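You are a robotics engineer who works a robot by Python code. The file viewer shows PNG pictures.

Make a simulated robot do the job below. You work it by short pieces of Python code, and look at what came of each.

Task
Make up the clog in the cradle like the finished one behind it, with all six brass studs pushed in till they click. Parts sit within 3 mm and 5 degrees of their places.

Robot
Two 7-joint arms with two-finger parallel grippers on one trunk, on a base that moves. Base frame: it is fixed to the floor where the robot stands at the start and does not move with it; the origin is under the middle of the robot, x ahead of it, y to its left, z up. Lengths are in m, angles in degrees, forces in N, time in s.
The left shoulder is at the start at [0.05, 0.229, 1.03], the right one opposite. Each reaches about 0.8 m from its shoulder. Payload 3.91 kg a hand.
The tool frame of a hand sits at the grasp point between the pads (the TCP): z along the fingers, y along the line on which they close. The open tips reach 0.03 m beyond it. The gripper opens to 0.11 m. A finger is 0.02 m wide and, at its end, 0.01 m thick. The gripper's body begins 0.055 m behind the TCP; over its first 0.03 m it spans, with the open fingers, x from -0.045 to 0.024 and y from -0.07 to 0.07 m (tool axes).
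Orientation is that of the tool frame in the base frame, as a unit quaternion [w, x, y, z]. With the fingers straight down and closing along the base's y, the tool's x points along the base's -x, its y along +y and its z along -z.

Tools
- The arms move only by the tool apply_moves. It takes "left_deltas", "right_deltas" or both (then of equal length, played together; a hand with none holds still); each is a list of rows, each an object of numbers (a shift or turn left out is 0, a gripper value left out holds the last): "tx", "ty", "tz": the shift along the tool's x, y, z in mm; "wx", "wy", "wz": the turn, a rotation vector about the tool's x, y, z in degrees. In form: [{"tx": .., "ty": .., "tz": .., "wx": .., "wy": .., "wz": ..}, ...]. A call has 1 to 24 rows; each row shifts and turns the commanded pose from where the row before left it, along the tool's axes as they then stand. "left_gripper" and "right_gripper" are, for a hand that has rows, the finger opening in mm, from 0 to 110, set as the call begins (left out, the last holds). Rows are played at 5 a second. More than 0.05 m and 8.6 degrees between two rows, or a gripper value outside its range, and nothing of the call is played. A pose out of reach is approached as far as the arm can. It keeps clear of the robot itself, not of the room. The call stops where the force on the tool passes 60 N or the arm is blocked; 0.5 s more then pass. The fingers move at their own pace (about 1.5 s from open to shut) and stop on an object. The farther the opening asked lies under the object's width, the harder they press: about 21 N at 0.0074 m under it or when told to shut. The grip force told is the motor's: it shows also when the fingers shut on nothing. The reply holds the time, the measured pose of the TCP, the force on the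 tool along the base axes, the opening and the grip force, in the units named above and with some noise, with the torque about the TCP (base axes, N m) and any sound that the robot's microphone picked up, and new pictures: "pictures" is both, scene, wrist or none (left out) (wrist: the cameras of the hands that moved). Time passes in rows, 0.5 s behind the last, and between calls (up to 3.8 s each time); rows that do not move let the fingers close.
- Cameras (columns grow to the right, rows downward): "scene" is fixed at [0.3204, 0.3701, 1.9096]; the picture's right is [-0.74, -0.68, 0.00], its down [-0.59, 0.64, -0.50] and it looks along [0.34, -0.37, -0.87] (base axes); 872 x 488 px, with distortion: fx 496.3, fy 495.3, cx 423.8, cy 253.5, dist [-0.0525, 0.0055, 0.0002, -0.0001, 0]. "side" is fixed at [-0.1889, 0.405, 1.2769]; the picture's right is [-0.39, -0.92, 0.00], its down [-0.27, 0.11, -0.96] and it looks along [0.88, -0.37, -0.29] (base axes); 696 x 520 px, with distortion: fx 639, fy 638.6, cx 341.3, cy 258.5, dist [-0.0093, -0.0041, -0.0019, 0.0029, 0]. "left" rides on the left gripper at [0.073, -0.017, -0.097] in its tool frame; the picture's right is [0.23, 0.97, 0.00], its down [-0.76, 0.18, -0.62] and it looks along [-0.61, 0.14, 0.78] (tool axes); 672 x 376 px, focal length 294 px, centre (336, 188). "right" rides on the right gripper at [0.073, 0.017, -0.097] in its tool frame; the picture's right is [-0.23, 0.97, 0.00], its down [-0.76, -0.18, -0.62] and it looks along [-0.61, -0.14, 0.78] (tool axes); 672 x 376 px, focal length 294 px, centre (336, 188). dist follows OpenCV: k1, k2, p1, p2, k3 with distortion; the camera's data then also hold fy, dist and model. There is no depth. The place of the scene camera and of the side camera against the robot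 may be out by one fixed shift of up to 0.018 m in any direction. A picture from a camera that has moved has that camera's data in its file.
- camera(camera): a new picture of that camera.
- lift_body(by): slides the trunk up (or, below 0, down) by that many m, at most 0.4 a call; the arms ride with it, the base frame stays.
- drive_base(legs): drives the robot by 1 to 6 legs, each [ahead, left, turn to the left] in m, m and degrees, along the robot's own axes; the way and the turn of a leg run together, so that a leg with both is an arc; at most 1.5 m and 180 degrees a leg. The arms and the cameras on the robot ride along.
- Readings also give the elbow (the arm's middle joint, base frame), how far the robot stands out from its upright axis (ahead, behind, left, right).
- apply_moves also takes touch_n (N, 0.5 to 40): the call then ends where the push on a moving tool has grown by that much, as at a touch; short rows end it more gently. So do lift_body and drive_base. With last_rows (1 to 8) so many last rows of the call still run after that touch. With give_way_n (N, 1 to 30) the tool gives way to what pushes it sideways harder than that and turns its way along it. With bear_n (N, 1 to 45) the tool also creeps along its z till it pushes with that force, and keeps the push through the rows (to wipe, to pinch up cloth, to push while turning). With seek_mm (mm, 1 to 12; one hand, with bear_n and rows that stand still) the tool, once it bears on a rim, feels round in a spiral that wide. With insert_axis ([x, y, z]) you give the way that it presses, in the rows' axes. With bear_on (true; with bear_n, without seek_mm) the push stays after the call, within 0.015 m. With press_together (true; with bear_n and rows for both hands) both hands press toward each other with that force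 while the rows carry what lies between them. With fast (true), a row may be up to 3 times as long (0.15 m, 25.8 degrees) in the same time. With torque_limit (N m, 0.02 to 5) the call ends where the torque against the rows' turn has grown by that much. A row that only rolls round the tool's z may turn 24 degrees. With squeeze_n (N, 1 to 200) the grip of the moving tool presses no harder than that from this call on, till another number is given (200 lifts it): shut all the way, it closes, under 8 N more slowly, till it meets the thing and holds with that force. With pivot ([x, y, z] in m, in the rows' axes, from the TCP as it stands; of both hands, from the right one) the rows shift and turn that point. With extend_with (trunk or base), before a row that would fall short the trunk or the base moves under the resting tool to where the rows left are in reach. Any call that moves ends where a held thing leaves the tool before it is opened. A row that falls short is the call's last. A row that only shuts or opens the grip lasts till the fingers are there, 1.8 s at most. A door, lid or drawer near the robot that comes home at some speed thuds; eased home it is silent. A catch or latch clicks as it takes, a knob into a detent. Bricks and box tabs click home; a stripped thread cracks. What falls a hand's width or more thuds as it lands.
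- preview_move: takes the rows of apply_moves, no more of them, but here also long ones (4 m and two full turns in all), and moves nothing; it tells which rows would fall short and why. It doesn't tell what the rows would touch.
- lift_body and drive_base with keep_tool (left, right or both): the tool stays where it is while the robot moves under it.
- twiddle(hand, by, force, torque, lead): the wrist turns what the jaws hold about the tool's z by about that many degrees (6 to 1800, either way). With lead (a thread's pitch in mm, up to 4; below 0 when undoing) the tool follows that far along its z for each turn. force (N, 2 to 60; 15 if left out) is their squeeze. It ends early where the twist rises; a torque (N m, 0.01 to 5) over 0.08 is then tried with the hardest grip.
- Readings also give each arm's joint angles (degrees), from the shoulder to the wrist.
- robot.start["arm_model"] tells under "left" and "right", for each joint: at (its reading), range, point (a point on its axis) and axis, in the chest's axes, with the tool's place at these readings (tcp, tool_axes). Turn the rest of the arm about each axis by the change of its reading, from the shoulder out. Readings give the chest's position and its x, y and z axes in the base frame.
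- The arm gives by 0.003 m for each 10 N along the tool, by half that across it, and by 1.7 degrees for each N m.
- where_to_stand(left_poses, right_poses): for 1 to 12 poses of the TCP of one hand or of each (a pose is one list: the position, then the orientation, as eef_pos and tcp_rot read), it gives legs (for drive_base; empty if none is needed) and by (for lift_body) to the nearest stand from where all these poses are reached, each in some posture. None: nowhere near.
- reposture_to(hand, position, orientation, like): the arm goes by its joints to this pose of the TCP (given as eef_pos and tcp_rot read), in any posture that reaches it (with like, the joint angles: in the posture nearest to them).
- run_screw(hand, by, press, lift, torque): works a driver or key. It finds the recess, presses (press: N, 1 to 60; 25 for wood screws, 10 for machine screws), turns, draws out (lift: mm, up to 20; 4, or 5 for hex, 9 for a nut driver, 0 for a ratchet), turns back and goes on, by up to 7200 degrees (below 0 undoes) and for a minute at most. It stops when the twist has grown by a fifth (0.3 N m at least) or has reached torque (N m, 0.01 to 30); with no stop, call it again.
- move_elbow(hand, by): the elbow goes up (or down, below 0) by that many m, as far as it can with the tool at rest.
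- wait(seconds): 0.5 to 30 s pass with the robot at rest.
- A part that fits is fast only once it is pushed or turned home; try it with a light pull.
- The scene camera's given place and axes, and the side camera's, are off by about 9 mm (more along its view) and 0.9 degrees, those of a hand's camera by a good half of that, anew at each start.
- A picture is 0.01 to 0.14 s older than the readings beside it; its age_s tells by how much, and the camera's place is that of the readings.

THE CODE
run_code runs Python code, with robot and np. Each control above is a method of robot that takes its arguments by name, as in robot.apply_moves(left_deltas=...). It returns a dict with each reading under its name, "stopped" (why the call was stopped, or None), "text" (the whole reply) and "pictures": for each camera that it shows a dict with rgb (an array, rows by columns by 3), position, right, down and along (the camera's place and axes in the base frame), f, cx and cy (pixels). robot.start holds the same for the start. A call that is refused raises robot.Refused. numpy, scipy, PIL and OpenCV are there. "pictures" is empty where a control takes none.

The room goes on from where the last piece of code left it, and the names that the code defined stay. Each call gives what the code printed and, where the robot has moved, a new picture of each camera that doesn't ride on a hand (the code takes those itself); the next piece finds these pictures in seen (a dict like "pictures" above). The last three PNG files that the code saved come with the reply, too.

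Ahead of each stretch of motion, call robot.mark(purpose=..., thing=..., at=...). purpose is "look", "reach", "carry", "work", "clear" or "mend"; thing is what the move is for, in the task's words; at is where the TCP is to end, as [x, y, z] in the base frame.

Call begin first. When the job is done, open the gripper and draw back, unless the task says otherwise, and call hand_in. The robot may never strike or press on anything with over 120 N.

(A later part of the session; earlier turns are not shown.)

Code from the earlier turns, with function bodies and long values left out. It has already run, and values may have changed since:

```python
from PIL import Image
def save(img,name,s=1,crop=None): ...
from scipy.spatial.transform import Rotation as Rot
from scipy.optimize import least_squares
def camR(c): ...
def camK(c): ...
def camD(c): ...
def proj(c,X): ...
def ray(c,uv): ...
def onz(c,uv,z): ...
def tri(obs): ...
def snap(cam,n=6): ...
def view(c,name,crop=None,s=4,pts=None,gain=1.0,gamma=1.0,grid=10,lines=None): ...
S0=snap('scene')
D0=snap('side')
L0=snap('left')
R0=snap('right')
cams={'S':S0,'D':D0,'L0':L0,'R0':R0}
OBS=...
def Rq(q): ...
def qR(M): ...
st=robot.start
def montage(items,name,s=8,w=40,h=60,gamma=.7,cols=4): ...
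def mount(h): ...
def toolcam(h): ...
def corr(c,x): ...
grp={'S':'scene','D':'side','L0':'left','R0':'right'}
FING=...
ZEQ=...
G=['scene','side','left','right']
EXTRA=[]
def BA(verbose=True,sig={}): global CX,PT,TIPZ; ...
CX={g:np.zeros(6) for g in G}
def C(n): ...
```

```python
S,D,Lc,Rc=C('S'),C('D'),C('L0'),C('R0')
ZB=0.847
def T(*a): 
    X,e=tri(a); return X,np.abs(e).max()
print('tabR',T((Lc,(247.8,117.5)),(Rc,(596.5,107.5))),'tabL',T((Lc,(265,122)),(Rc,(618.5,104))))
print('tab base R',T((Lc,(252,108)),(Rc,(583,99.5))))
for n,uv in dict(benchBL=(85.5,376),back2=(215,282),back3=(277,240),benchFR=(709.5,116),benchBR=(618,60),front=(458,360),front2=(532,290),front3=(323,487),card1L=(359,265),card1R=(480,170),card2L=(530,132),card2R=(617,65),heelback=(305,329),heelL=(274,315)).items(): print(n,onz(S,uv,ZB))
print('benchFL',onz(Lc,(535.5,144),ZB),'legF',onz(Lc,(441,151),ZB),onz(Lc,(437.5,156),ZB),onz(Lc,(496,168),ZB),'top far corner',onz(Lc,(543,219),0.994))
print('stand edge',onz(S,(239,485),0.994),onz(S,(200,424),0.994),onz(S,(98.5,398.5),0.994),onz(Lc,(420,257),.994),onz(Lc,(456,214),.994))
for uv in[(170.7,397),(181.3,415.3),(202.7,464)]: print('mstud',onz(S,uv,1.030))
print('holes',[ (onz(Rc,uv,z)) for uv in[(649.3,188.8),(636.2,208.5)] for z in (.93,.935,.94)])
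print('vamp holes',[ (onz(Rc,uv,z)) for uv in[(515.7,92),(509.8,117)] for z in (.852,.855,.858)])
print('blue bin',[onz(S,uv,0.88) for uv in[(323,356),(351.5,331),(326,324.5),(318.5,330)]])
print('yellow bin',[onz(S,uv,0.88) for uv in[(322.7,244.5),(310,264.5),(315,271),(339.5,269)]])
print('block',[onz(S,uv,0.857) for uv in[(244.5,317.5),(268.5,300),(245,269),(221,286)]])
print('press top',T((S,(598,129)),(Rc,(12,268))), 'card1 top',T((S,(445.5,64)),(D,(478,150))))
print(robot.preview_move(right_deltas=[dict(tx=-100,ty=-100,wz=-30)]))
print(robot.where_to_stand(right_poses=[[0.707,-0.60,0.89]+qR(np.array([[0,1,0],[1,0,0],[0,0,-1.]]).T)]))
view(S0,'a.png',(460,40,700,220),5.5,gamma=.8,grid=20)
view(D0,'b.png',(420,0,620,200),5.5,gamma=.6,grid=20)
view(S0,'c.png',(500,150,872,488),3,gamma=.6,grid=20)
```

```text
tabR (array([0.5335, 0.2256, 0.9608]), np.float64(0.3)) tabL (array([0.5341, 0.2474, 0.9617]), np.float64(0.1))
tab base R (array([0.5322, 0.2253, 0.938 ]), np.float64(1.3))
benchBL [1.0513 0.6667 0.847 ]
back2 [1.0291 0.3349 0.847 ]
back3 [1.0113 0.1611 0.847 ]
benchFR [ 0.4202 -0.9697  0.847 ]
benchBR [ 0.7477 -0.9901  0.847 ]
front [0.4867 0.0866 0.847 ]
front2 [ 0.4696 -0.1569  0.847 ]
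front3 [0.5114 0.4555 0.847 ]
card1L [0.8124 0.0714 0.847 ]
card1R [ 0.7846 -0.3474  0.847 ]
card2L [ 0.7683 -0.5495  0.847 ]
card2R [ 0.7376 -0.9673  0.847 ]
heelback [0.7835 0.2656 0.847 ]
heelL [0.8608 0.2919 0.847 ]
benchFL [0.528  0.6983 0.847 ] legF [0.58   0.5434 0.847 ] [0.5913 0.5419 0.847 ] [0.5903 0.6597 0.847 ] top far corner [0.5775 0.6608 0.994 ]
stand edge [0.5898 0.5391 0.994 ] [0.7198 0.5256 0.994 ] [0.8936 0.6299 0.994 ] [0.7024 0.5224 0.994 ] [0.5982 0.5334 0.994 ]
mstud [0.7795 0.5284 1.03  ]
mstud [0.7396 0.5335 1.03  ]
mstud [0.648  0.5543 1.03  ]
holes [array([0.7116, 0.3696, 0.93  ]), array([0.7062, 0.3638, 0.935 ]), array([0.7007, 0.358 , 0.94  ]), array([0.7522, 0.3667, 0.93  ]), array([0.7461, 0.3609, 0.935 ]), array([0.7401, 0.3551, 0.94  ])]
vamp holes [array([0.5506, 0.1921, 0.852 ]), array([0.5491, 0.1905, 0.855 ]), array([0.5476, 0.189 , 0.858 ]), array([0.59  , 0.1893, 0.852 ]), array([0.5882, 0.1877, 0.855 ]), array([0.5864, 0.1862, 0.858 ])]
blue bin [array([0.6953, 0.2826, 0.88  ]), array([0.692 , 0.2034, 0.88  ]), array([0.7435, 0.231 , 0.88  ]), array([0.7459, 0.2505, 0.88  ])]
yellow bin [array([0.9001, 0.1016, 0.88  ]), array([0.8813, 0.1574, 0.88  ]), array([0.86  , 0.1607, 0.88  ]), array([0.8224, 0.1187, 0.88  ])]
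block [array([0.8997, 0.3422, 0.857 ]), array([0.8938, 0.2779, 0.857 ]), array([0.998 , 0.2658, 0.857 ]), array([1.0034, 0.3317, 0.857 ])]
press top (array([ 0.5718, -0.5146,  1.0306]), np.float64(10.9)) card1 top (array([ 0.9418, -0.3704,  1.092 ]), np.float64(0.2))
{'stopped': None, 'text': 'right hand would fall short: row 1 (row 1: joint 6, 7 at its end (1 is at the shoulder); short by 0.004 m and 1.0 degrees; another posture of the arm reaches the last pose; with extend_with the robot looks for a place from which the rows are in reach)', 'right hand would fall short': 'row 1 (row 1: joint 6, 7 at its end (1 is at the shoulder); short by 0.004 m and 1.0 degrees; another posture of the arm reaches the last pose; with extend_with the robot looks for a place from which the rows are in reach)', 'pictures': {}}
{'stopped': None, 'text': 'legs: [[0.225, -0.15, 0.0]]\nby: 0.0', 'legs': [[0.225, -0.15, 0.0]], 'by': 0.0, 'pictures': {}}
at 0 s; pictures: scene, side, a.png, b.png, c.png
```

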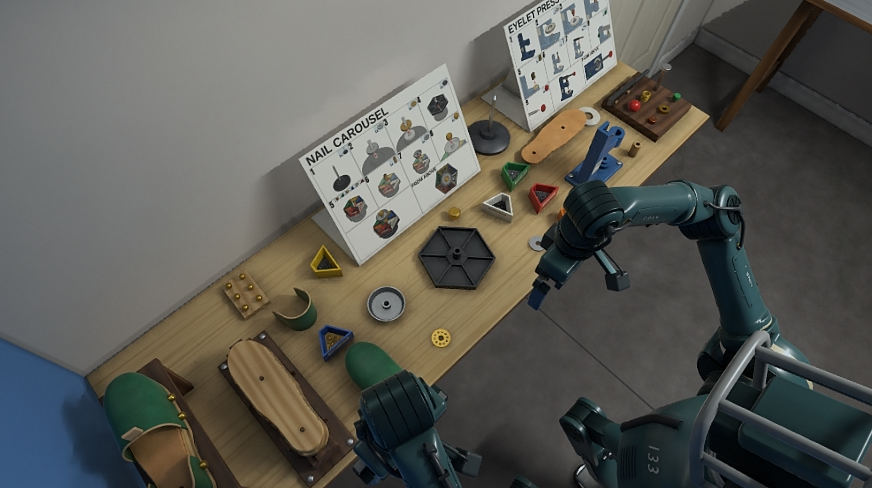

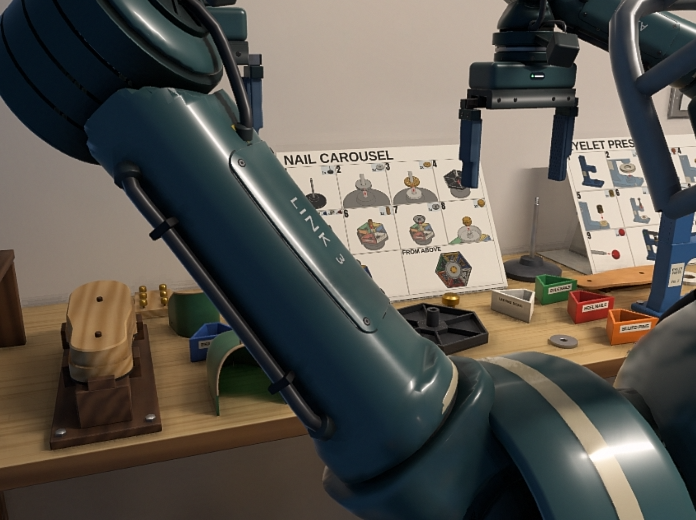

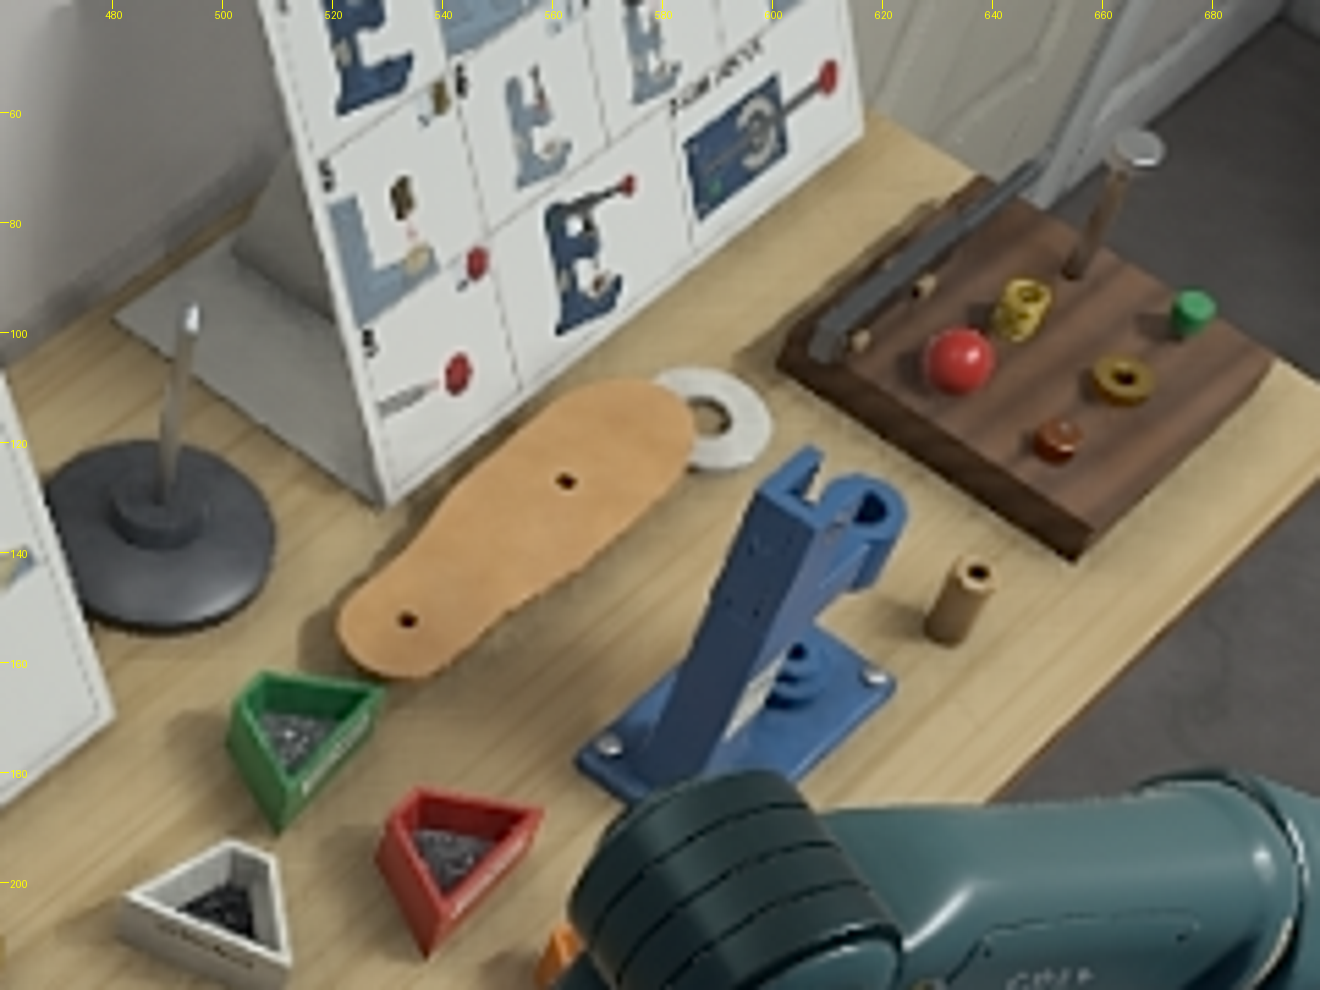

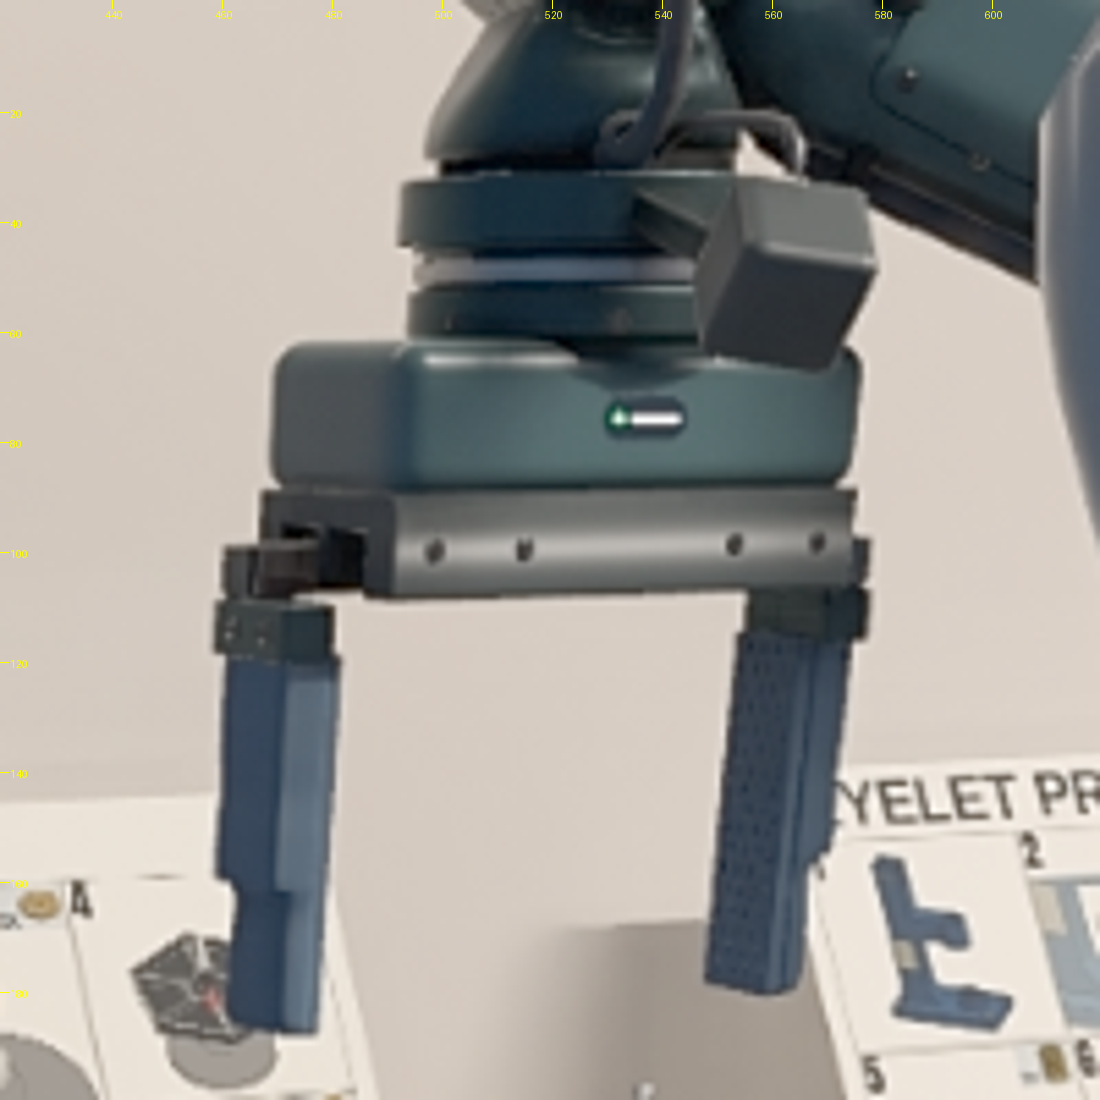

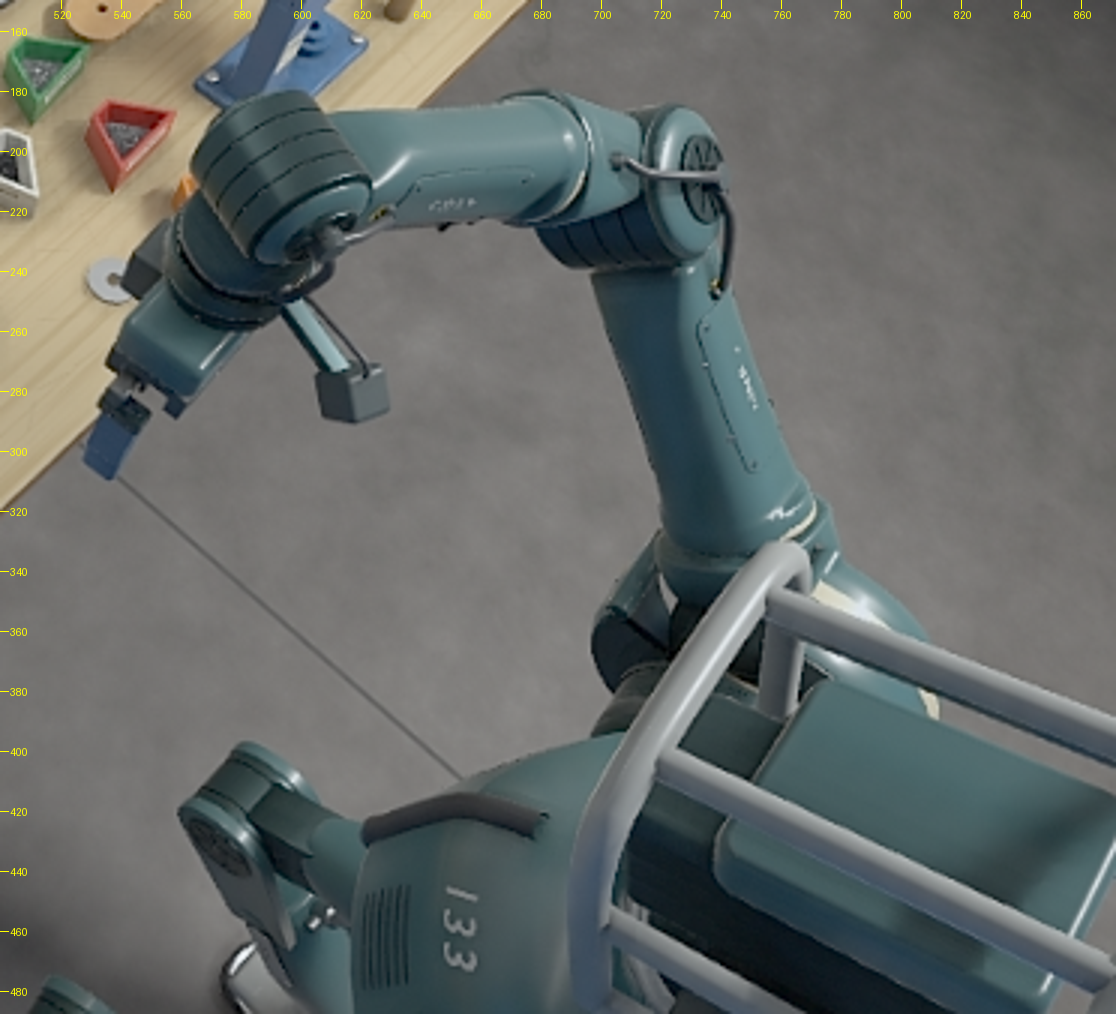

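```python
AM=robot.start['arm_model']
def rotm(a,t):
    a=np.asarray(a,float);a=a/np.linalg.norm(a);K=np.array([[0,-a[2],a[1]],[a[2],0,-a[0]],[-a[1],a[0],0]])
    return np.eye(3)+np.sin(t)*K+(1-np.cos(t))*K@K
def fk(h,q):
    m=AM[h];Rr=np.eye(3);t=np.zeros(3);pts=[];axs=[]
    for i in range(7):
        p=np.array(m['point'][i]);a=np.array(m['axis'][i])
        pts.append(Rr@p+t);axs.append(Rr@a)
        Ri=rotm(a,np.radians(q[i]-m['at'][i]))
        t=t+Rr@(p-Ri@p);Rr=Rr@Ri
    return Rr@np.array(m['tcp'])+t,Rr@np.array(m['tool_axes']).T,np.array(pts),np.array(axs)
def Rz(d): return rotm([0,0,1],np.radians(d))
def Ry(d): return rotm([0,1,0],np.radians(d))
def Rx(d): return rotm([1,0,0],np.radians(d))
DOWN=np.diag([-1.,1,-1])
def tochest(b,p,Rm):
    Rb=Rz(b[2]);return Rb.T@(np.array(p)-np.array([b[0],b[1],b[3]])),Rb.T@Rm
def fromchest(b,P): return np.array(P)@Rz(b[2]).T+np.array([b[0],b[1],b[3]])
def ik(h,b,p,Rm,q0,it=60,wc=0.0):
    p,Rm=tochest(b,p,Rm);q=np.array(q0,float);rg=np.array(AM[h]['range']);mid=rg.mean(1);hw=(rg[:,1]-rg[:,0])/2
    for k in range(it):
        pp,RR,pts,axs=fk(h,q)
        e=np.r_[p-pp,0.3*Rot.from_matrix(Rm@RR.T).as_rotvec()]
        J=np.vstack([np.cross(axs,pp-pts).T,0.3*axs.T])
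        Jp=J.T@np.linalg.inv(J@J.T+1e-5*np.eye(6))
        dq=Jp@e
        if wc and k<it-8: dq+=(np.eye(7)-Jp@J)@(-wc*((q-mid)/hw)**5)
        n=np.abs(dq).max()
        if n>.3:dq*=.3/n
        q=np.clip(q+np.degrees(dq),rg[:,0],rg[:,1])
        if not wc and np.linalg.norm(e)<1e-5:break
    pp,RR,pts,axs=fk(h,q)
    err=np.linalg.norm(np.r_[p-pp,0.3*Rot.from_matrix(Rm@RR.T).as_rotvec()])
    return q,err,np.minimum(q-rg[:,0],rg[:,1]-q).min(),fromchest(b,pts)
for h in('left','right'):
    p,Rm,pts,_=fk(h,AM[h]['at']);print(h,np.linalg.norm(pts[3]-pts[1]),np.linalg.norm(pts[5]-pts[3]),np.linalg.norm(p-pts[5]))
    print(fk(h,[0,0,0,0,0,0,0])[:3])
print('knee',[onz(S,(575,410),z) for z in(.4,.5,.6,.7)],'chest front',[onz(S,(618,450),z) for z in(.8,.9,1.0)])
# gripper overlay
def boxl(lo,hi):
    c=np.array([[x,y,z] for x in(lo[0],hi[0]) for y in(lo[1],hi[1]) for z in(lo[2],hi[2])])
    return c[[0,1,3,2,0,4,5,7,6,4,5,1,3,7,6,2]]
pR=np.array([0.4134,-0.0512,1.1693])
gl=[boxl((-.045,-.07,-.085),(.024,.07,-.055)),boxl((-.01,-.065,-.055),(.01,-.055,.03)),boxl((-.01,.055,-.055),(.01,.065,.03)),boxl((.066,0.005,-.122),(.098,.034,-.09))]
view(D,'a.png',(440,0,620,200),5.5,gamma=.6,grid=20,lines=[proj(D,pR+g@DOWN.T) for g in gl])
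view(S,'b.png',(510,170,650,320),7,gamma=.6,grid=20,lines=[proj(S,pR+g@DOWN.T) for g in gl])
view(D0,'c.png',(180,0,300,150),6,gamma=.55,grid=20)
```

```text
left 0.3106119604908993 0.30069853674402874 0.19000002631578766
(array([ 0.0498,  0.229 , -0.8   ]), array([[-1.    , -0.    ,  0.0001],
       [-0.    ,  1.    ,  0.0001],
       [-0.0001,  0.0001, -1.    ]]), array([[ 0.05  ,  0.1646,  0.    ],
       [ 0.05  ,  0.229 ,  0.    ],
       [ 0.05  ,  0.229 , -0.093 ],
       [ 0.07  ,  0.229 , -0.31  ],
       [ 0.0499,  0.229 , -0.4059],
       [ 0.0498,  0.229 , -0.61  ],
       [ 0.0498,  0.229 , -0.665 ]]))
right 0.3106340612360467 0.30066148739071985 0.19000002631578766
(array([ 0.0498, -0.2289, -0.8   ]), array([[-1.    , -0.    ,  0.0001],
       [-0.    ,  1.    ,  0.0001],
       [-0.0001,  0.0001, -1.    ]]), array([[ 0.05  , -0.1646,  0.    ],
       [ 0.05  , -0.229 ,  0.    ],
       [ 0.0499, -0.2289, -0.093 ],
       [ 0.0699, -0.2289, -0.31  ],
       [ 0.0499, -0.229 , -0.406 ],
       [ 0.0499, -0.2289, -0.61  ],
       [ 0.0499, -0.2289, -0.665 ]]))
knee [array([ 0.2004, -0.1556,  0.4   ]), array([ 0.2088, -0.1202,  0.5   ]), array([ 0.2171, -0.0847,  0.6   ]), array([ 0.2255, -0.0493,  0.7   ])] chest front [array([ 0.1186, -0.0066,  0.8   ]), array([0.1375, 0.0282, 0.9   ]), array([0.1564, 0.063 , 1.    ])]
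at 0 s; pictures: a.png, b.png, c.png
```

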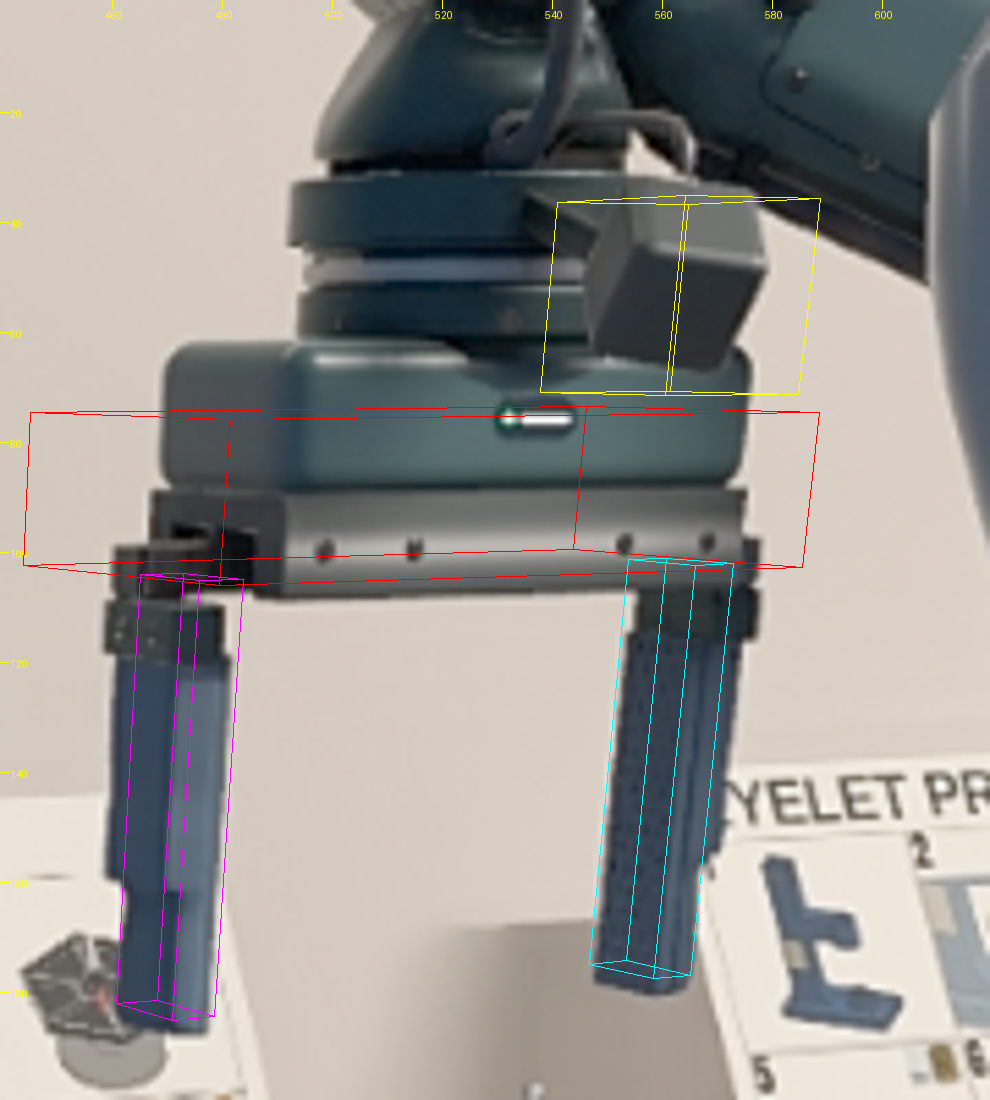

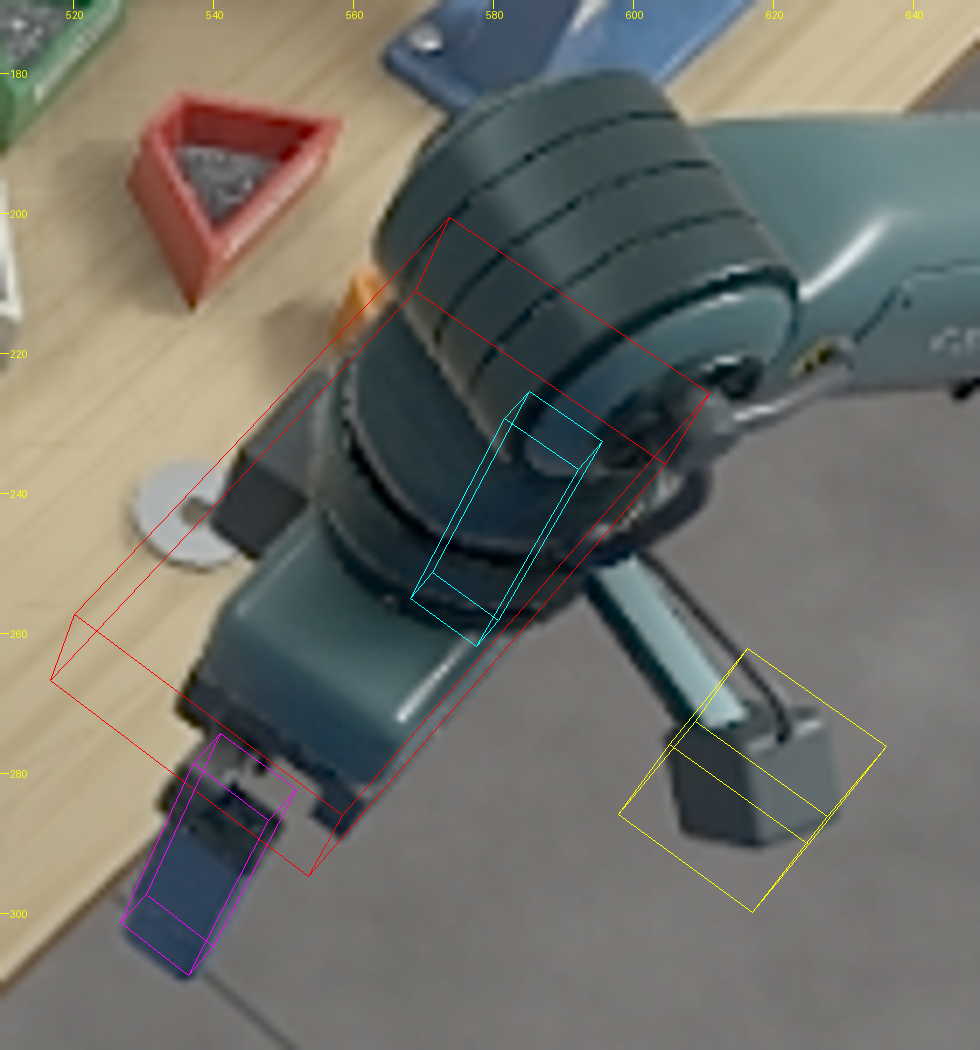

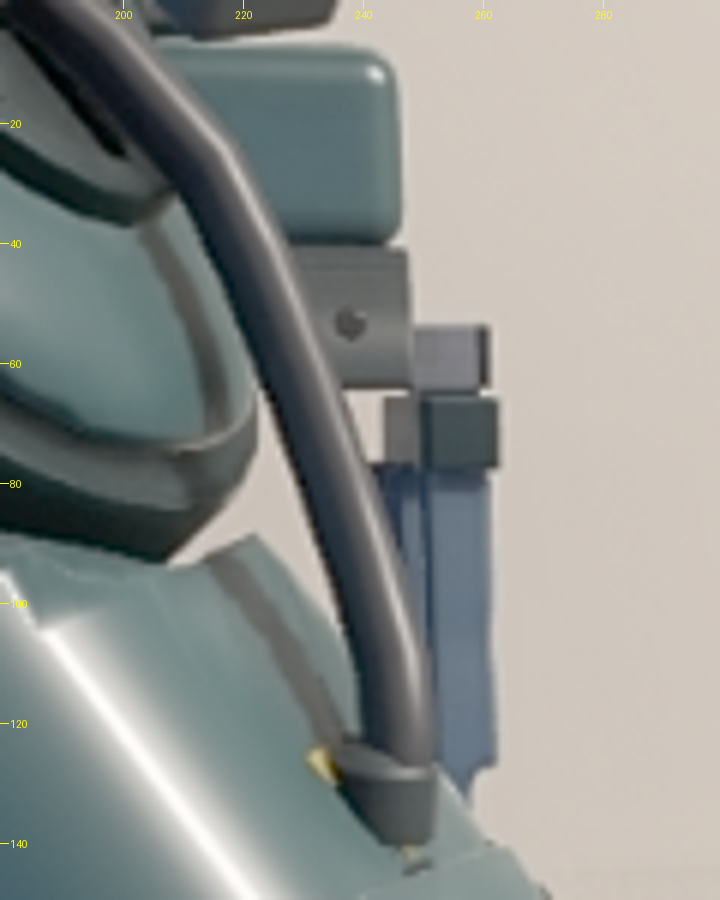

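```python
ls=[proj(S,[[x,0,z] for x in np.linspace(-0.1,0.3,5)]) for z in(0.2,.4,.6,.8,1.0)]
pts=np.vstack(ls)
view(S,'a.png',(480,330,800,488),4,gamma=.5,grid=20,lines=ls,pts=pts)
view(S,'b.png',(480,330,800,488),4,gamma=.5,grid=20)
view(R0,'c.png',None,2,gamma=.5,grid=40)
```

```text
at 0 s; pictures: a.png, b.png, c.png
```

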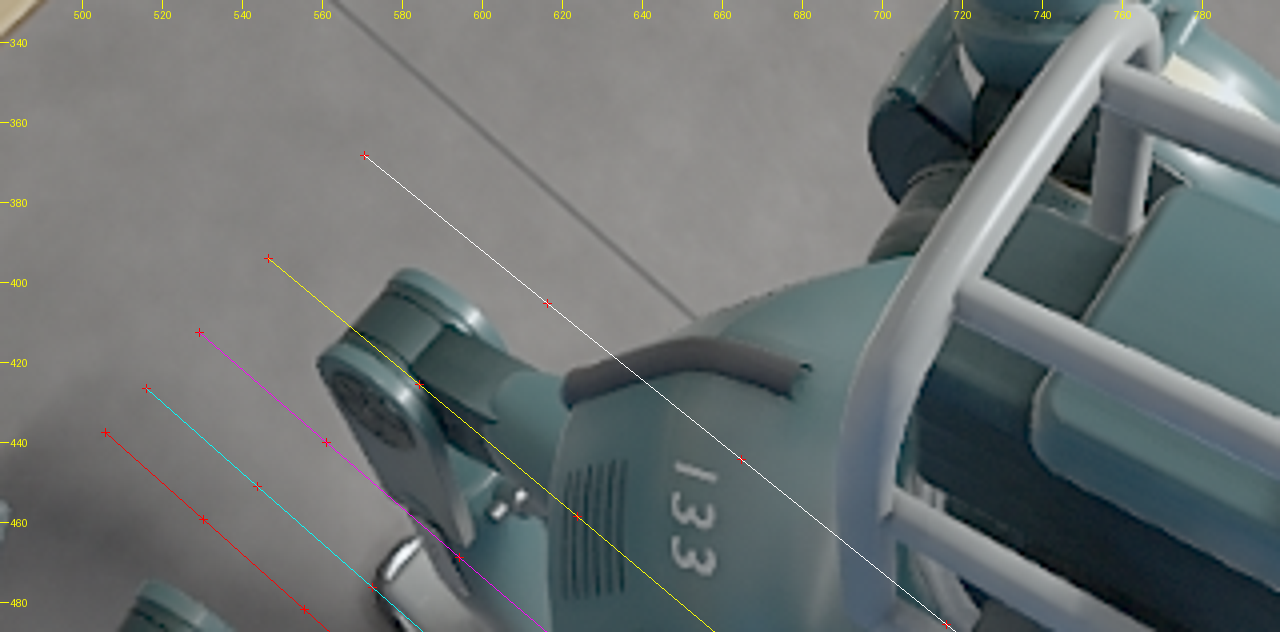

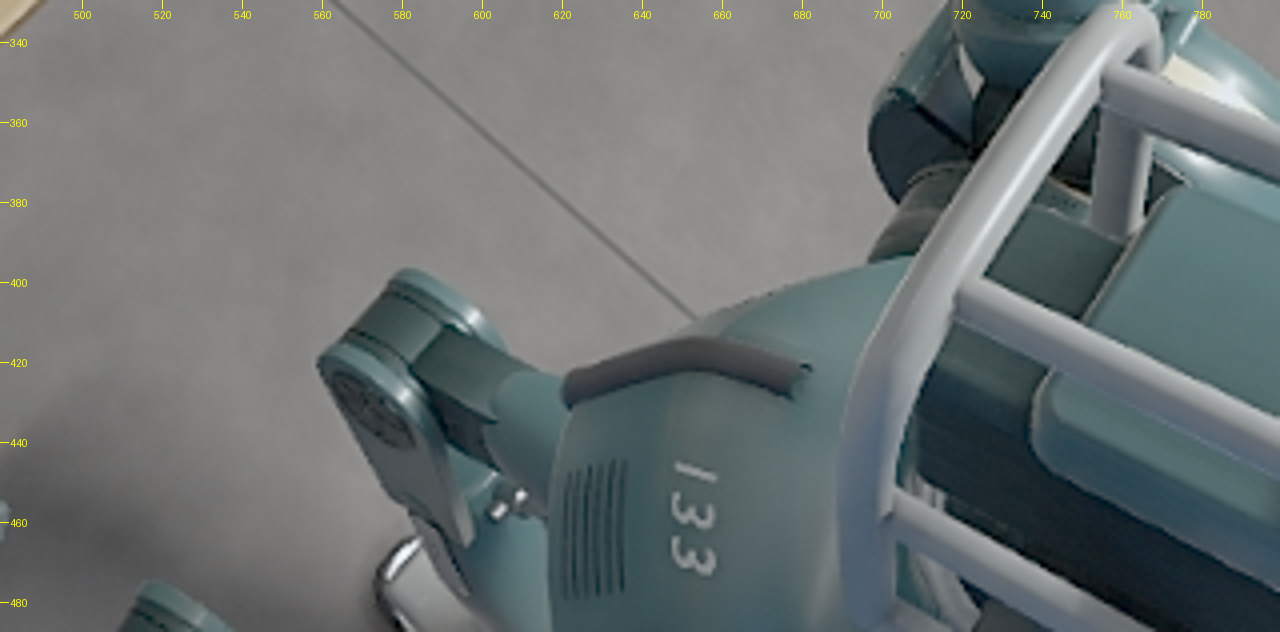

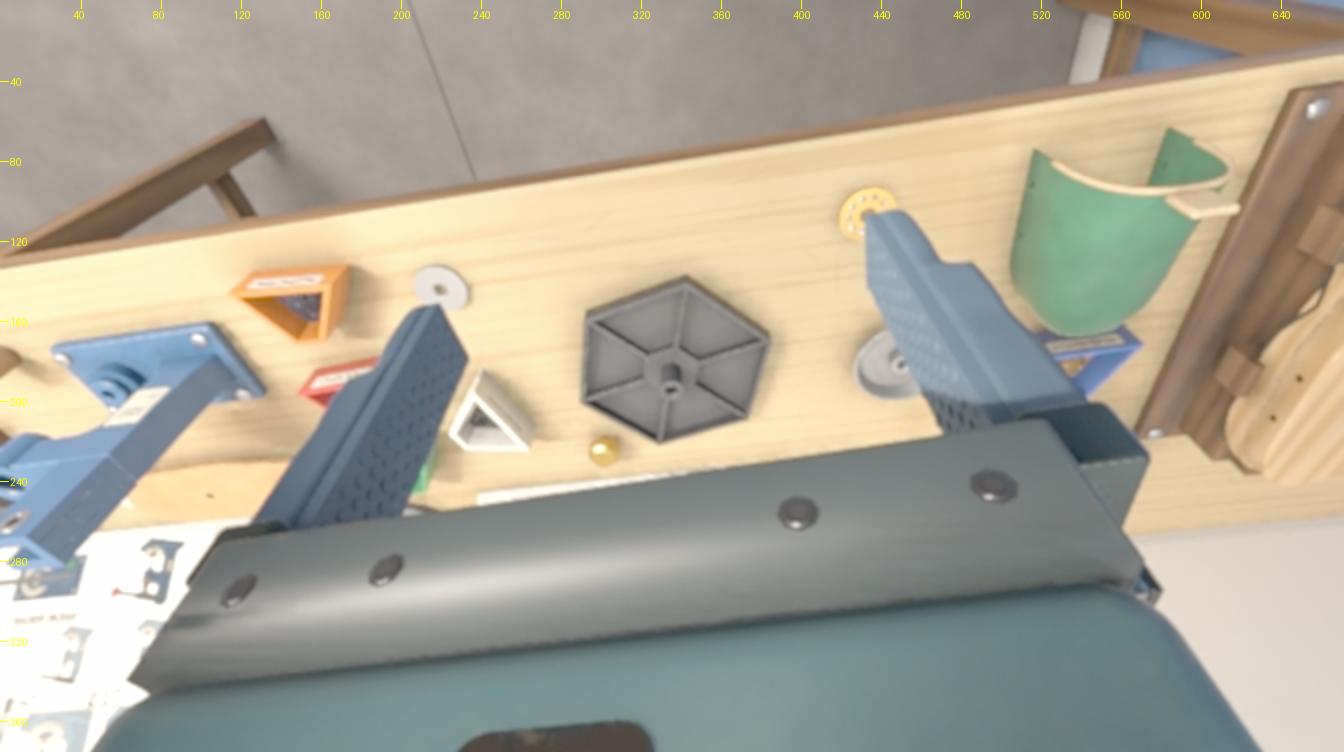

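```python
YAW=-3.75; O=np.array([0.7233,0.3999,0.])
def CF(u,v,z): return O+Rz(YAW)@np.array([u,v,z])
def pickR(th,az): return Rz(az)@Ry(-th)@DOWN
def rinsR(th): return Rz(YAW)@Rx(90-th)@Rz(-90)@DOWN
linsR=Rz(YAW+90)@DOWN
print(pickR(45,0),rinsR(45),linsR,sep='\n')
HEADT=np.array([0.006,0,0.026])
def at(p,Rm,off=HEADT): return np.array(p)-Rm@off
KP={'left':{
'heelpick':([0.82,0.25,0.90],Rz(-5)@DOWN),'heelplace':(CF(-.12,0,0.98),Rz(YAW)@DOWN),
'vamppick':([0.57,0.235,0.895],Rz(-4)@DOWN),'vampplace':(CF(0.0,0,0.975),Rz(YAW)@DOWN),'vamphigh':(CF(0.0,0,1.08),Rz(YAW)@DOWN),
'far':(at([0.985,0.319,0.869],pickR(45,20)),pickR(45,20)),'near':(at([0.91,0.29,0.869],pickR(45,25)),pickR(45,25)),
'rinsH':(at(CF(-.11,-.06,.935),rinsR(45)),rinsR(45)),'rinsT':(at(CF(.025,-.07,.935),rinsR(45)),rinsR(45)),
'linsH':(at(CF(-.11,.06,.935),linsR),linsR),'linsT':(at(CF(.025,.07,.935),linsR),linsR),'pivot':([0.8,.24,.88],linsR)},
'right':{'insole':(CF(-.015,0,0.98),Rz(YAW)@DOWN),'insolehi':(CF(-.015,0,1.05),Rz(YAW)@DOWN)}}
seeds={'left':[[40,30,0,70,0,-60,0],[60,40,-40,70,40,-70,0],[60,60,-70,70,70,-80,0],[60,40,40,70,-40,-70,0]],
       'right':[[40,30,0,70,0,-60,0],[60,40,-40,70,40,-70,0],[60,40,40,70,-40,-70,0],[110,20,-80,70,-57,100,-110]]}
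def best(h,b,p,Rm):
    r=[ik(h,b,p,Rm,s,it=50,wc=.3) for s in seeds[h]]
    r=[x for x in r if x[1]<1e-3]
    return max(r,key=lambda x:x[2]) if r else None
for b in[(0.31,0.12,0,1.18),(0.31,0.16,5,1.18),(0.32,0.16,10,1.15),(0.32,0.2,5,1.2)]:
    print(b)
    for h in KP:
        for k,(p,Rm) in KP[h].items():
            r=best(h,b,p,Rm)
            print('  ',h,k,None if r is None else (np.round(r[0]),round(r[2]),np.round(r[3][3],2)))
```

```text
[[-0.7071  0.      0.7071]
 [ 0.      1.      0.    ]
 [-0.7071  0.     -0.7071]]
[[ 0.0462  0.9979  0.0462]
 [ 0.7056 -0.0654  0.7056]
 [ 0.7071  0.     -0.7071]]
[[-0.0654 -0.9979  0.    ]
 [-0.9979  0.0654  0.    ]
 [ 0.      0.     -1.    ]]
(0.31, 0.12, 0, 1.18)
   left heelpick (array([ 79.,  29., -91.,  84.,  81., -83.,  50.]), 32, array([0.63, 0.48, 1.13]))
   left heelplace (array([ 57.,  79., -58., 139.,  86., -94.,  54.]), 5, array([0.43, 0.65, 1.15]))
   left vamppick (array([  76.,   40., -100.,  138.,   69.,  -86.,   96.]), 6, array([0.6 , 0.53, 1.11]))
   left vampplace (array([ 86.,  64., -89., 114.,  88., -89.,  46.]), 26, array([0.52, 0.62, 1.17]))
   left vamphigh (array([108.,  62., -95., 111., 102., -97.,  46.]), 18, array([0.52, 0.61, 1.23]))
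   left far (array([ 60.,  24., -68.,  73.,  20., -71.,  71.]), 44, array([0.61, 0.46, 1.04]))
   left near (array([ 58.,  27., -74.,  90.,  17., -86.,  85.]), 29, array([0.6 , 0.47, 1.03]))
   left rinsH (array([ 108.,   18., -128.,  128.,   93.,  -98.,   10.]), 16, array([0.65, 0.43, 1.26]))
   left rinsT (array([ 103.,   16., -124.,  100.,   87., -102.,  -14.]), 13, array([0.66, 0.42, 1.24]))
   left linsH (array([ 12.,  88., -18., 131.,  85., -87., 128.]), 13, array([0.38, 0.66, 1.17]))
   left linsT (array([ 79.,  68., -81., 102.,  85., -89., 121.]), 26, array([0.49, 0.63, 1.16]))
   left pivot (array([ 70.,  29., -81.,  88.,  72., -88., 144.]), 27, array([0.62, 0.48, 1.09]))
   right insole None
   right insolehi None
(0.31, 0.16, 5, 1.18)
   left heelpick (array([ 80.,  16., -91.,  75.,  82., -84.,  50.]), 31, array([0.63, 0.48, 1.13]))
   left heelplace (array([ 88.,  64., -90., 136.,  88., -89.,  63.]), 8, array([0.47, 0.68, 1.17]))
   left vamppick (array([  80.,   25., -102.,  130.,   72.,  -83.,   98.]), 14, array([0.61, 0.53, 1.13]))
   left vampplace (array([ 91.,  50., -93., 110.,  89., -87.,  51.]), 28, array([0.54, 0.63, 1.18]))
   left vamphigh (array([109.,  48., -97., 107., 104., -93.,  50.]), 22, array([0.53, 0.63, 1.25]))
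   left far (array([ 63.,  11., -72.,  62.,  19., -70.,  71.]), 34, array([0.61, 0.46, 1.05]))
   left near (array([ 60.,  14., -76.,  81.,  16., -85.,  85.]), 30, array([0.6 , 0.47, 1.03]))
   left rinsH (array([ 108.,    5., -125.,  119.,   98.,  -97.,    8.]), 18, array([0.64, 0.43, 1.26]))
   left rinsT (array([ 102.,    3., -122.,   90.,   90., -102.,  -17.]), 13, array([0.64, 0.42, 1.23]))
   left linsH (array([ 64.,  74., -67., 131.,  83., -93., 137.]), 13, array([0.41, 0.69, 1.14]))
   left linsT (array([ 84.,  55., -88., 100.,  86., -88., 126.]), 27, array([0.51, 0.65, 1.16]))
   left pivot (array([ 71.,  16., -83.,  79.,  72., -88., 143.]), 27, array([0.62, 0.48, 1.08]))
   right insole None
   right insolehi None
(0.32, 0.16, 10, 1.15)
   left heelpick (array([ 84.,  10., -93.,  73.,  86., -85.,  49.]), 30, array([0.63, 0.48, 1.12]))
   left heelplace (array([ 98.,  58., -94., 134.,  95., -89.,  62.]), 10, array([0.46, 0.67, 1.17]))
   left vamppick (array([  88.,   19., -102.,  130.,   80.,  -81.,   97.]), 14, array([0.61, 0.53, 1.13]))
   left vampplace (array([ 97.,  43., -95., 107.,  94., -88.,  50.]), 27, array([0.53, 0.63, 1.18]))
   left vamphigh (array([113.,  41., -97., 103., 108., -94.,  47.]), 21, array([0.52, 0.62, 1.24]))
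   left far (array([ 67.,   6., -74.,  61.,  23., -71.,  70.]), 29, array([0.61, 0.46, 1.04]))
   left near (array([ 66.,   9., -80.,  80.,  21., -86.,  85.]), 29, array([0.6 , 0.47, 1.03]))
   left rinsH (array([ 114.,    0., -122.,  119.,  102.,  -97.,    4.]), 18, array([0.62, 0.43, 1.26]))
   left rinsT (array([ 106.,   -2., -121.,   88.,   93., -103.,  -20.]), 12, array([0.63, 0.42, 1.23]))
   left linsH (array([ 87.,  68., -87., 129.,  90., -91., 137.]), 15, array([0.41, 0.69, 1.14]))
   left linsT (array([ 92.,  49., -92.,  98.,  91., -89., 125.]), 26, array([0.51, 0.65, 1.16]))
   left pivot (array([ 78.,  10., -88.,  77.,  78., -88., 143.]), 27, array([0.62, 0.48, 1.09]))
   right insole (array([ 94., -17., -91.,  60.,  94., -90.,  91.]), 6, array([0.68, 0.1 , 1.17]))
   right insolehi (array([103., -18., -90.,  57., 103., -93.,  89.]), 5, array([0.67, 0.1 , 1.22]))
(0.32, 0.2, 5, 1.2)
   left heelpick (array([ 77.,  10., -91.,  72.,  79., -83.,  53.]), 32, array([0.65, 0.49, 1.13]))
   left heelplace (array([ 87.,  56., -94., 138.,  84., -87.,  73.]), 6, array([0.52, 0.69, 1.19]))
   left vamppick (array([  76.,   16., -103.,  125.,   69.,  -84.,  102.]), 19, array([0.64, 0.53, 1.12]))
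   left vampplace (array([ 88.,  44., -94., 112.,  87., -85.,  58.]), 30, array([0.57, 0.66, 1.19]))
   left vamphigh (array([106.,  44., -96., 110., 102., -91.,  57.]), 24, array([0.56, 0.65, 1.26]))
   left far (array([ 61.,   6., -73.,  59.,  16., -70.,  74.]), 29, array([0.62, 0.47, 1.06]))
   left near (array([ 57.,   8., -76.,  77.,  12., -86.,  86.]), 29, array([0.61, 0.48, 1.04]))
   left rinsH (array([ 103.,   -3., -123.,  114.,   99.,  -98.,   12.]), 17, array([0.65, 0.43, 1.26]))
   left rinsT (array([  98.,   -3., -121.,   85.,   90., -104.,  -14.]), 11, array([0.66, 0.42, 1.23]))
   left linsH (array([ 63.,  68., -72., 134.,  78., -92., 146.]), 10, array([0.45, 0.72, 1.14]))
   left linsT (array([ 81.,  52., -87., 104.,  83., -87., 133.]), 28, array([0.53, 0.68, 1.17]))
   left pivot (array([ 66.,   9., -80.,  76.,  66., -90., 145.]), 25, array([0.63, 0.49, 1.08]))
   right insole (array([ 87., -15., -92.,  67.,  88., -88.,  91.]), 8, array([0.67, 0.1 , 1.18]))
   right insolehi (array([ 98., -15., -92.,  66.,  98., -90.,  90.]), 8, array([0.67, 0.1 , 1.24]))
at 0 s; pictures: none, as the robot has not moved
```

```python
KR={'insole':(CF(-.015,0,0.98),Rz(YAW)@DOWN),
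'heelpick':([0.82,0.25,0.90],Rz(-5)@DOWN),'heelplace':(CF(-.12,0,0.98),Rz(YAW)@DOWN),
'vamppick':([0.57,0.235,0.895],Rz(-4)@DOWN),'vamphigh':(CF(0.0,0,1.06),Rz(YAW)@DOWN),
'far':(at([0.985,0.319,0.869],pickR(45,30)),pickR(45,30)),'near':(at([0.91,0.29,0.869],pickR(45,30)),pickR(45,30)),
'rinsH':(at(CF(-.11,-.06,.935),rinsR(45)),rinsR(45)),'rinsT':(at(CF(.025,-.07,.935),rinsR(45)),rinsR(45)),
'linsH':(at(CF(-.11,.06,.935),linsR),linsR),'linsT':(at(CF(.025,.075,.935),linsR),linsR),'pivot':([0.8,.24,.88],Rz(60)@DOWN)}
seeds['right']=[[70,20,-90,80,90,-85,j] for j in(-90,90)]+[[70,20,90,80,-90,-85,j] for j in(-90,90)]+[[80,20,-85,80,-70,95,j] for j in(-110,110)]
for b in[(0.27,0.08,60,1.18),(0.27,0.10,50,1.2),(0.28,0.12,45,1.15)]:
    print(b,'left hand',fromchest(b,[.415,.315,.185]),'elbow',fromchest(b,[.154,.39,.244]))
    for k,(p,Rm) in KR.items():
        r=[ik('right',b,p,Rm,s,it=50,wc=.3) for s in seeds['right']]
        r=[x for x in r if x[1]<1e-3]; r.sort(key=lambda x:-x[2])
        print('  ',k,[(np.round(x[0]).astype(int).tolist(),round(x[2])) for x in r[:1]],[(np.round(x[0]).astype(int).tolist(),round(x[2]),np.round(x[3][3],2)) for x in r if x[0][5]>0][:1])
```

```text
(0.27, 0.08, 60, 1.18) left hand [0.2047 0.5969 1.365 ] elbow [0.0093 0.4084 1.424 ]
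   insole [([94, 44, -98, 93, -87, 85, -67], 30)] [([94, 44, -98, 93, -87, 85, -67], 30, array([0.79, 0.11, 1.2 ]))]
   heelpick [([72, 73, -85, 102, -98, 79, -85], 36)] [([72, 73, -85, 102, -98, 79, -85], 36, array([ 0.8 , -0.04,  1.15]))]
   heelplace [([96, 35, -100, 102, -86, 83, -50], 32)] [([96, 35, -100, 102, -86, 83, -50], 32, array([0.77, 0.16, 1.21]))]
   vamppick [([62, 56, -84, 138, 67, -90, 145], 6)] [([74, 56, -97, 138, -111, 83, -33], 6, array([0.8 , 0.04, 1.13]))]
   vamphigh [([106, 44, -101, 90, -78, 91, -71], 24)] [([106, 44, -101, 90, -78, 91, -71], 24, array([0.78, 0.11, 1.24]))]
   far [([56, 69, -73, 90, 33, -52, 72], 54)] [([66, 69, -87, 90, -146, 50, -103], 18, array([ 0.8 , -0.03,  1.13]))]
   near [([51, 75, -75, 109, 26, -60, 86], 35)] [([59, 75, -83, 109, -154, 59, -92], 10, array([ 0.79, -0.07,  1.13]))]
   rinsH [([37, 66, -59, 143, -151, 62, 52], 1)] [([37, 66, -59, 143, -151, 62, 52], 1, array([ 0.78, -0.05,  1.07]))]
   rinsT [([62, 86, -82, 128, 55, -33, -150], 16)] [([50, 86, -69, 128, -125, 34, 29], 16, array([ 0.78, -0.12,  1.16]))]
   linsH [([89, 26, -94, 84, 90, -86, 31], 29)] [([92, 26, -98, 84, -87, 83, -149], 23, array([0.74, 0.2 , 1.19]))]
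   linsT [([87, 30, -90, 64, 88, -88, 7], 27)] []
   pivot [([64, 74, -79, 106, 79, -78, 33], 37)] [([70, 74, -86, 106, -100, 76, -147], 25, array([ 0.8 , -0.05,  1.14]))]
(0.27, 0.1, 50, 1.2) left hand [0.2955 0.6204 1.385 ] elbow [0.0702 0.4687 1.444 ]
   insole [([92, 32, -99, 87, -88, 83, -71], 32)] [([92, 32, -99, 87, -88, 83, -71], 32, array([0.77, 0.11, 1.21]))]
   heelpick [([76, 59, -90, 95, -99, 78, -88], 37)] [([76, 59, -90, 95, -99, 78, -88], 37, array([ 0.78, -0.04,  1.16]))]
   heelplace [([94, 23, -101, 96, -87, 81, -54], 34)] [([94, 23, -101, 96, -87, 81, -54], 34, array([0.75, 0.15, 1.22]))]
   vamppick [([63, 47, -88, 132, 64, -90, 139], 12)] [([75, 46, -101, 132, -112, 81, -37], 12, array([0.78, 0.03, 1.14]))]
   vamphigh [([103, 32, -101, 84, -79, 88, -75], 27)] [([103, 32, -101, 84, -79, 88, -75], 27, array([0.76, 0.1 , 1.26]))]
   far [([57, 54, -73, 82, 31, -51, 66], 62)] [([72, 55, -95, 82, -145, 46, -105], 19, array([ 0.78, -0.02,  1.14]))]
   near [([41, 59, -59, 102, 22, -62, 72], 42)] [([65, 62, -90, 102, -155, 57, -95], 9, array([ 0.78, -0.07,  1.13]))]
   rinsH [([37, 55, -62, 137, -150, 62, 41], 7)] [([37, 55, -62, 137, -150, 62, 41], 7, array([ 0.74, -0.07,  1.05]))]
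   rinsT [([50, 72, -68, 121, -123, 38, 20], 23)] [([50, 72, -68, 121, -123, 38, 20], 23, array([ 0.76, -0.12,  1.13]))]
   linsH [([86, 14, -94, 76, 88, -85, 27], 30)] [([90, 13, -99, 76, -88, 81, -153], 19, array([0.71, 0.19, 1.2 ]))]
   linsT [([84, 16, -88, 53, 85, -87, 1], 28)] []
   pivot [([67, 60, -83, 99, 76, -79, 29], 36)] [([75, 60, -94, 99, -100, 74, -150], 22, array([ 0.78, -0.05,  1.15]))]
(0.28, 0.12, 45, 1.15) left hand [0.3507 0.6362 1.335 ] elbow [0.1131 0.5047 1.394 ]
   insole [([100, 27, -100, 87, -81, 85, -72], 30)] [([100, 27, -100, 87, -81, 85, -72], 30, array([0.76, 0.11, 1.19]))]
   heelpick [([85, 56, -94, 98, -94, 82, -88], 33)] [([85, 56, -94, 98, -94, 82, -88], 33, array([ 0.78, -0.05,  1.13]))]
   heelplace [([102, 19, -101, 97, -80, 82, -55], 33)] [([102, 19, -101, 97, -80, 82, -55], 33, array([0.74, 0.14, 1.21]))]
   vamppick [([79, 43, -94, 136, 76, -88, 143], 8)] [([87, 42, -102, 136, -102, 82, -36], 8, array([0.79, 0.03, 1.13]))]
   vamphigh [([110, 26, -102, 82, -72, 90, -77], 25)] [([110, 26, -102, 82, -72, 90, -77], 25, array([0.75, 0.1 , 1.24]))]
   far [([64, 53, -74, 87, 36, -56, 62], 57)] [([79, 53, -97, 87, -140, 51, -109], 24, array([ 0.78, -0.03,  1.11]))]
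   near [([50, 58, -63, 107, 28, -67, 68], 37)] [([74, 61, -93, 107, -149, 61, -100], 15, array([ 0.78, -0.08,  1.1 ]))]
   rinsH [([4, -10, -10, 141, 15, -107, 155], 3)] [([56, 54, -72, 141, -141, 65, 46], 3, array([ 0.77, -0.06,  1.05]))]
   rinsT [([62, 70, -72, 125, -115, 45, 18], 19)] [([62, 70, -72, 125, -115, 45, 18], 19, array([ 0.76, -0.13,  1.1 ]))]
   linsH [([93, 9, -95, 78, 94, -87, 27], 28)] [([95, 9, -97, 78, -84, 85, -153], 19, array([0.72, 0.19, 1.18]))]
   linsT [([90, 12, -91, 55, 91, -90, 2], 25)] []
   pivot [([77, 58, -88, 102, 81, -83, 30], 32)] [([83, 57, -95, 102, -96, 80, -149], 23, array([ 0.78, -0.06,  1.12]))]
at 0 s; pictures: none, as the robot has not moved
```

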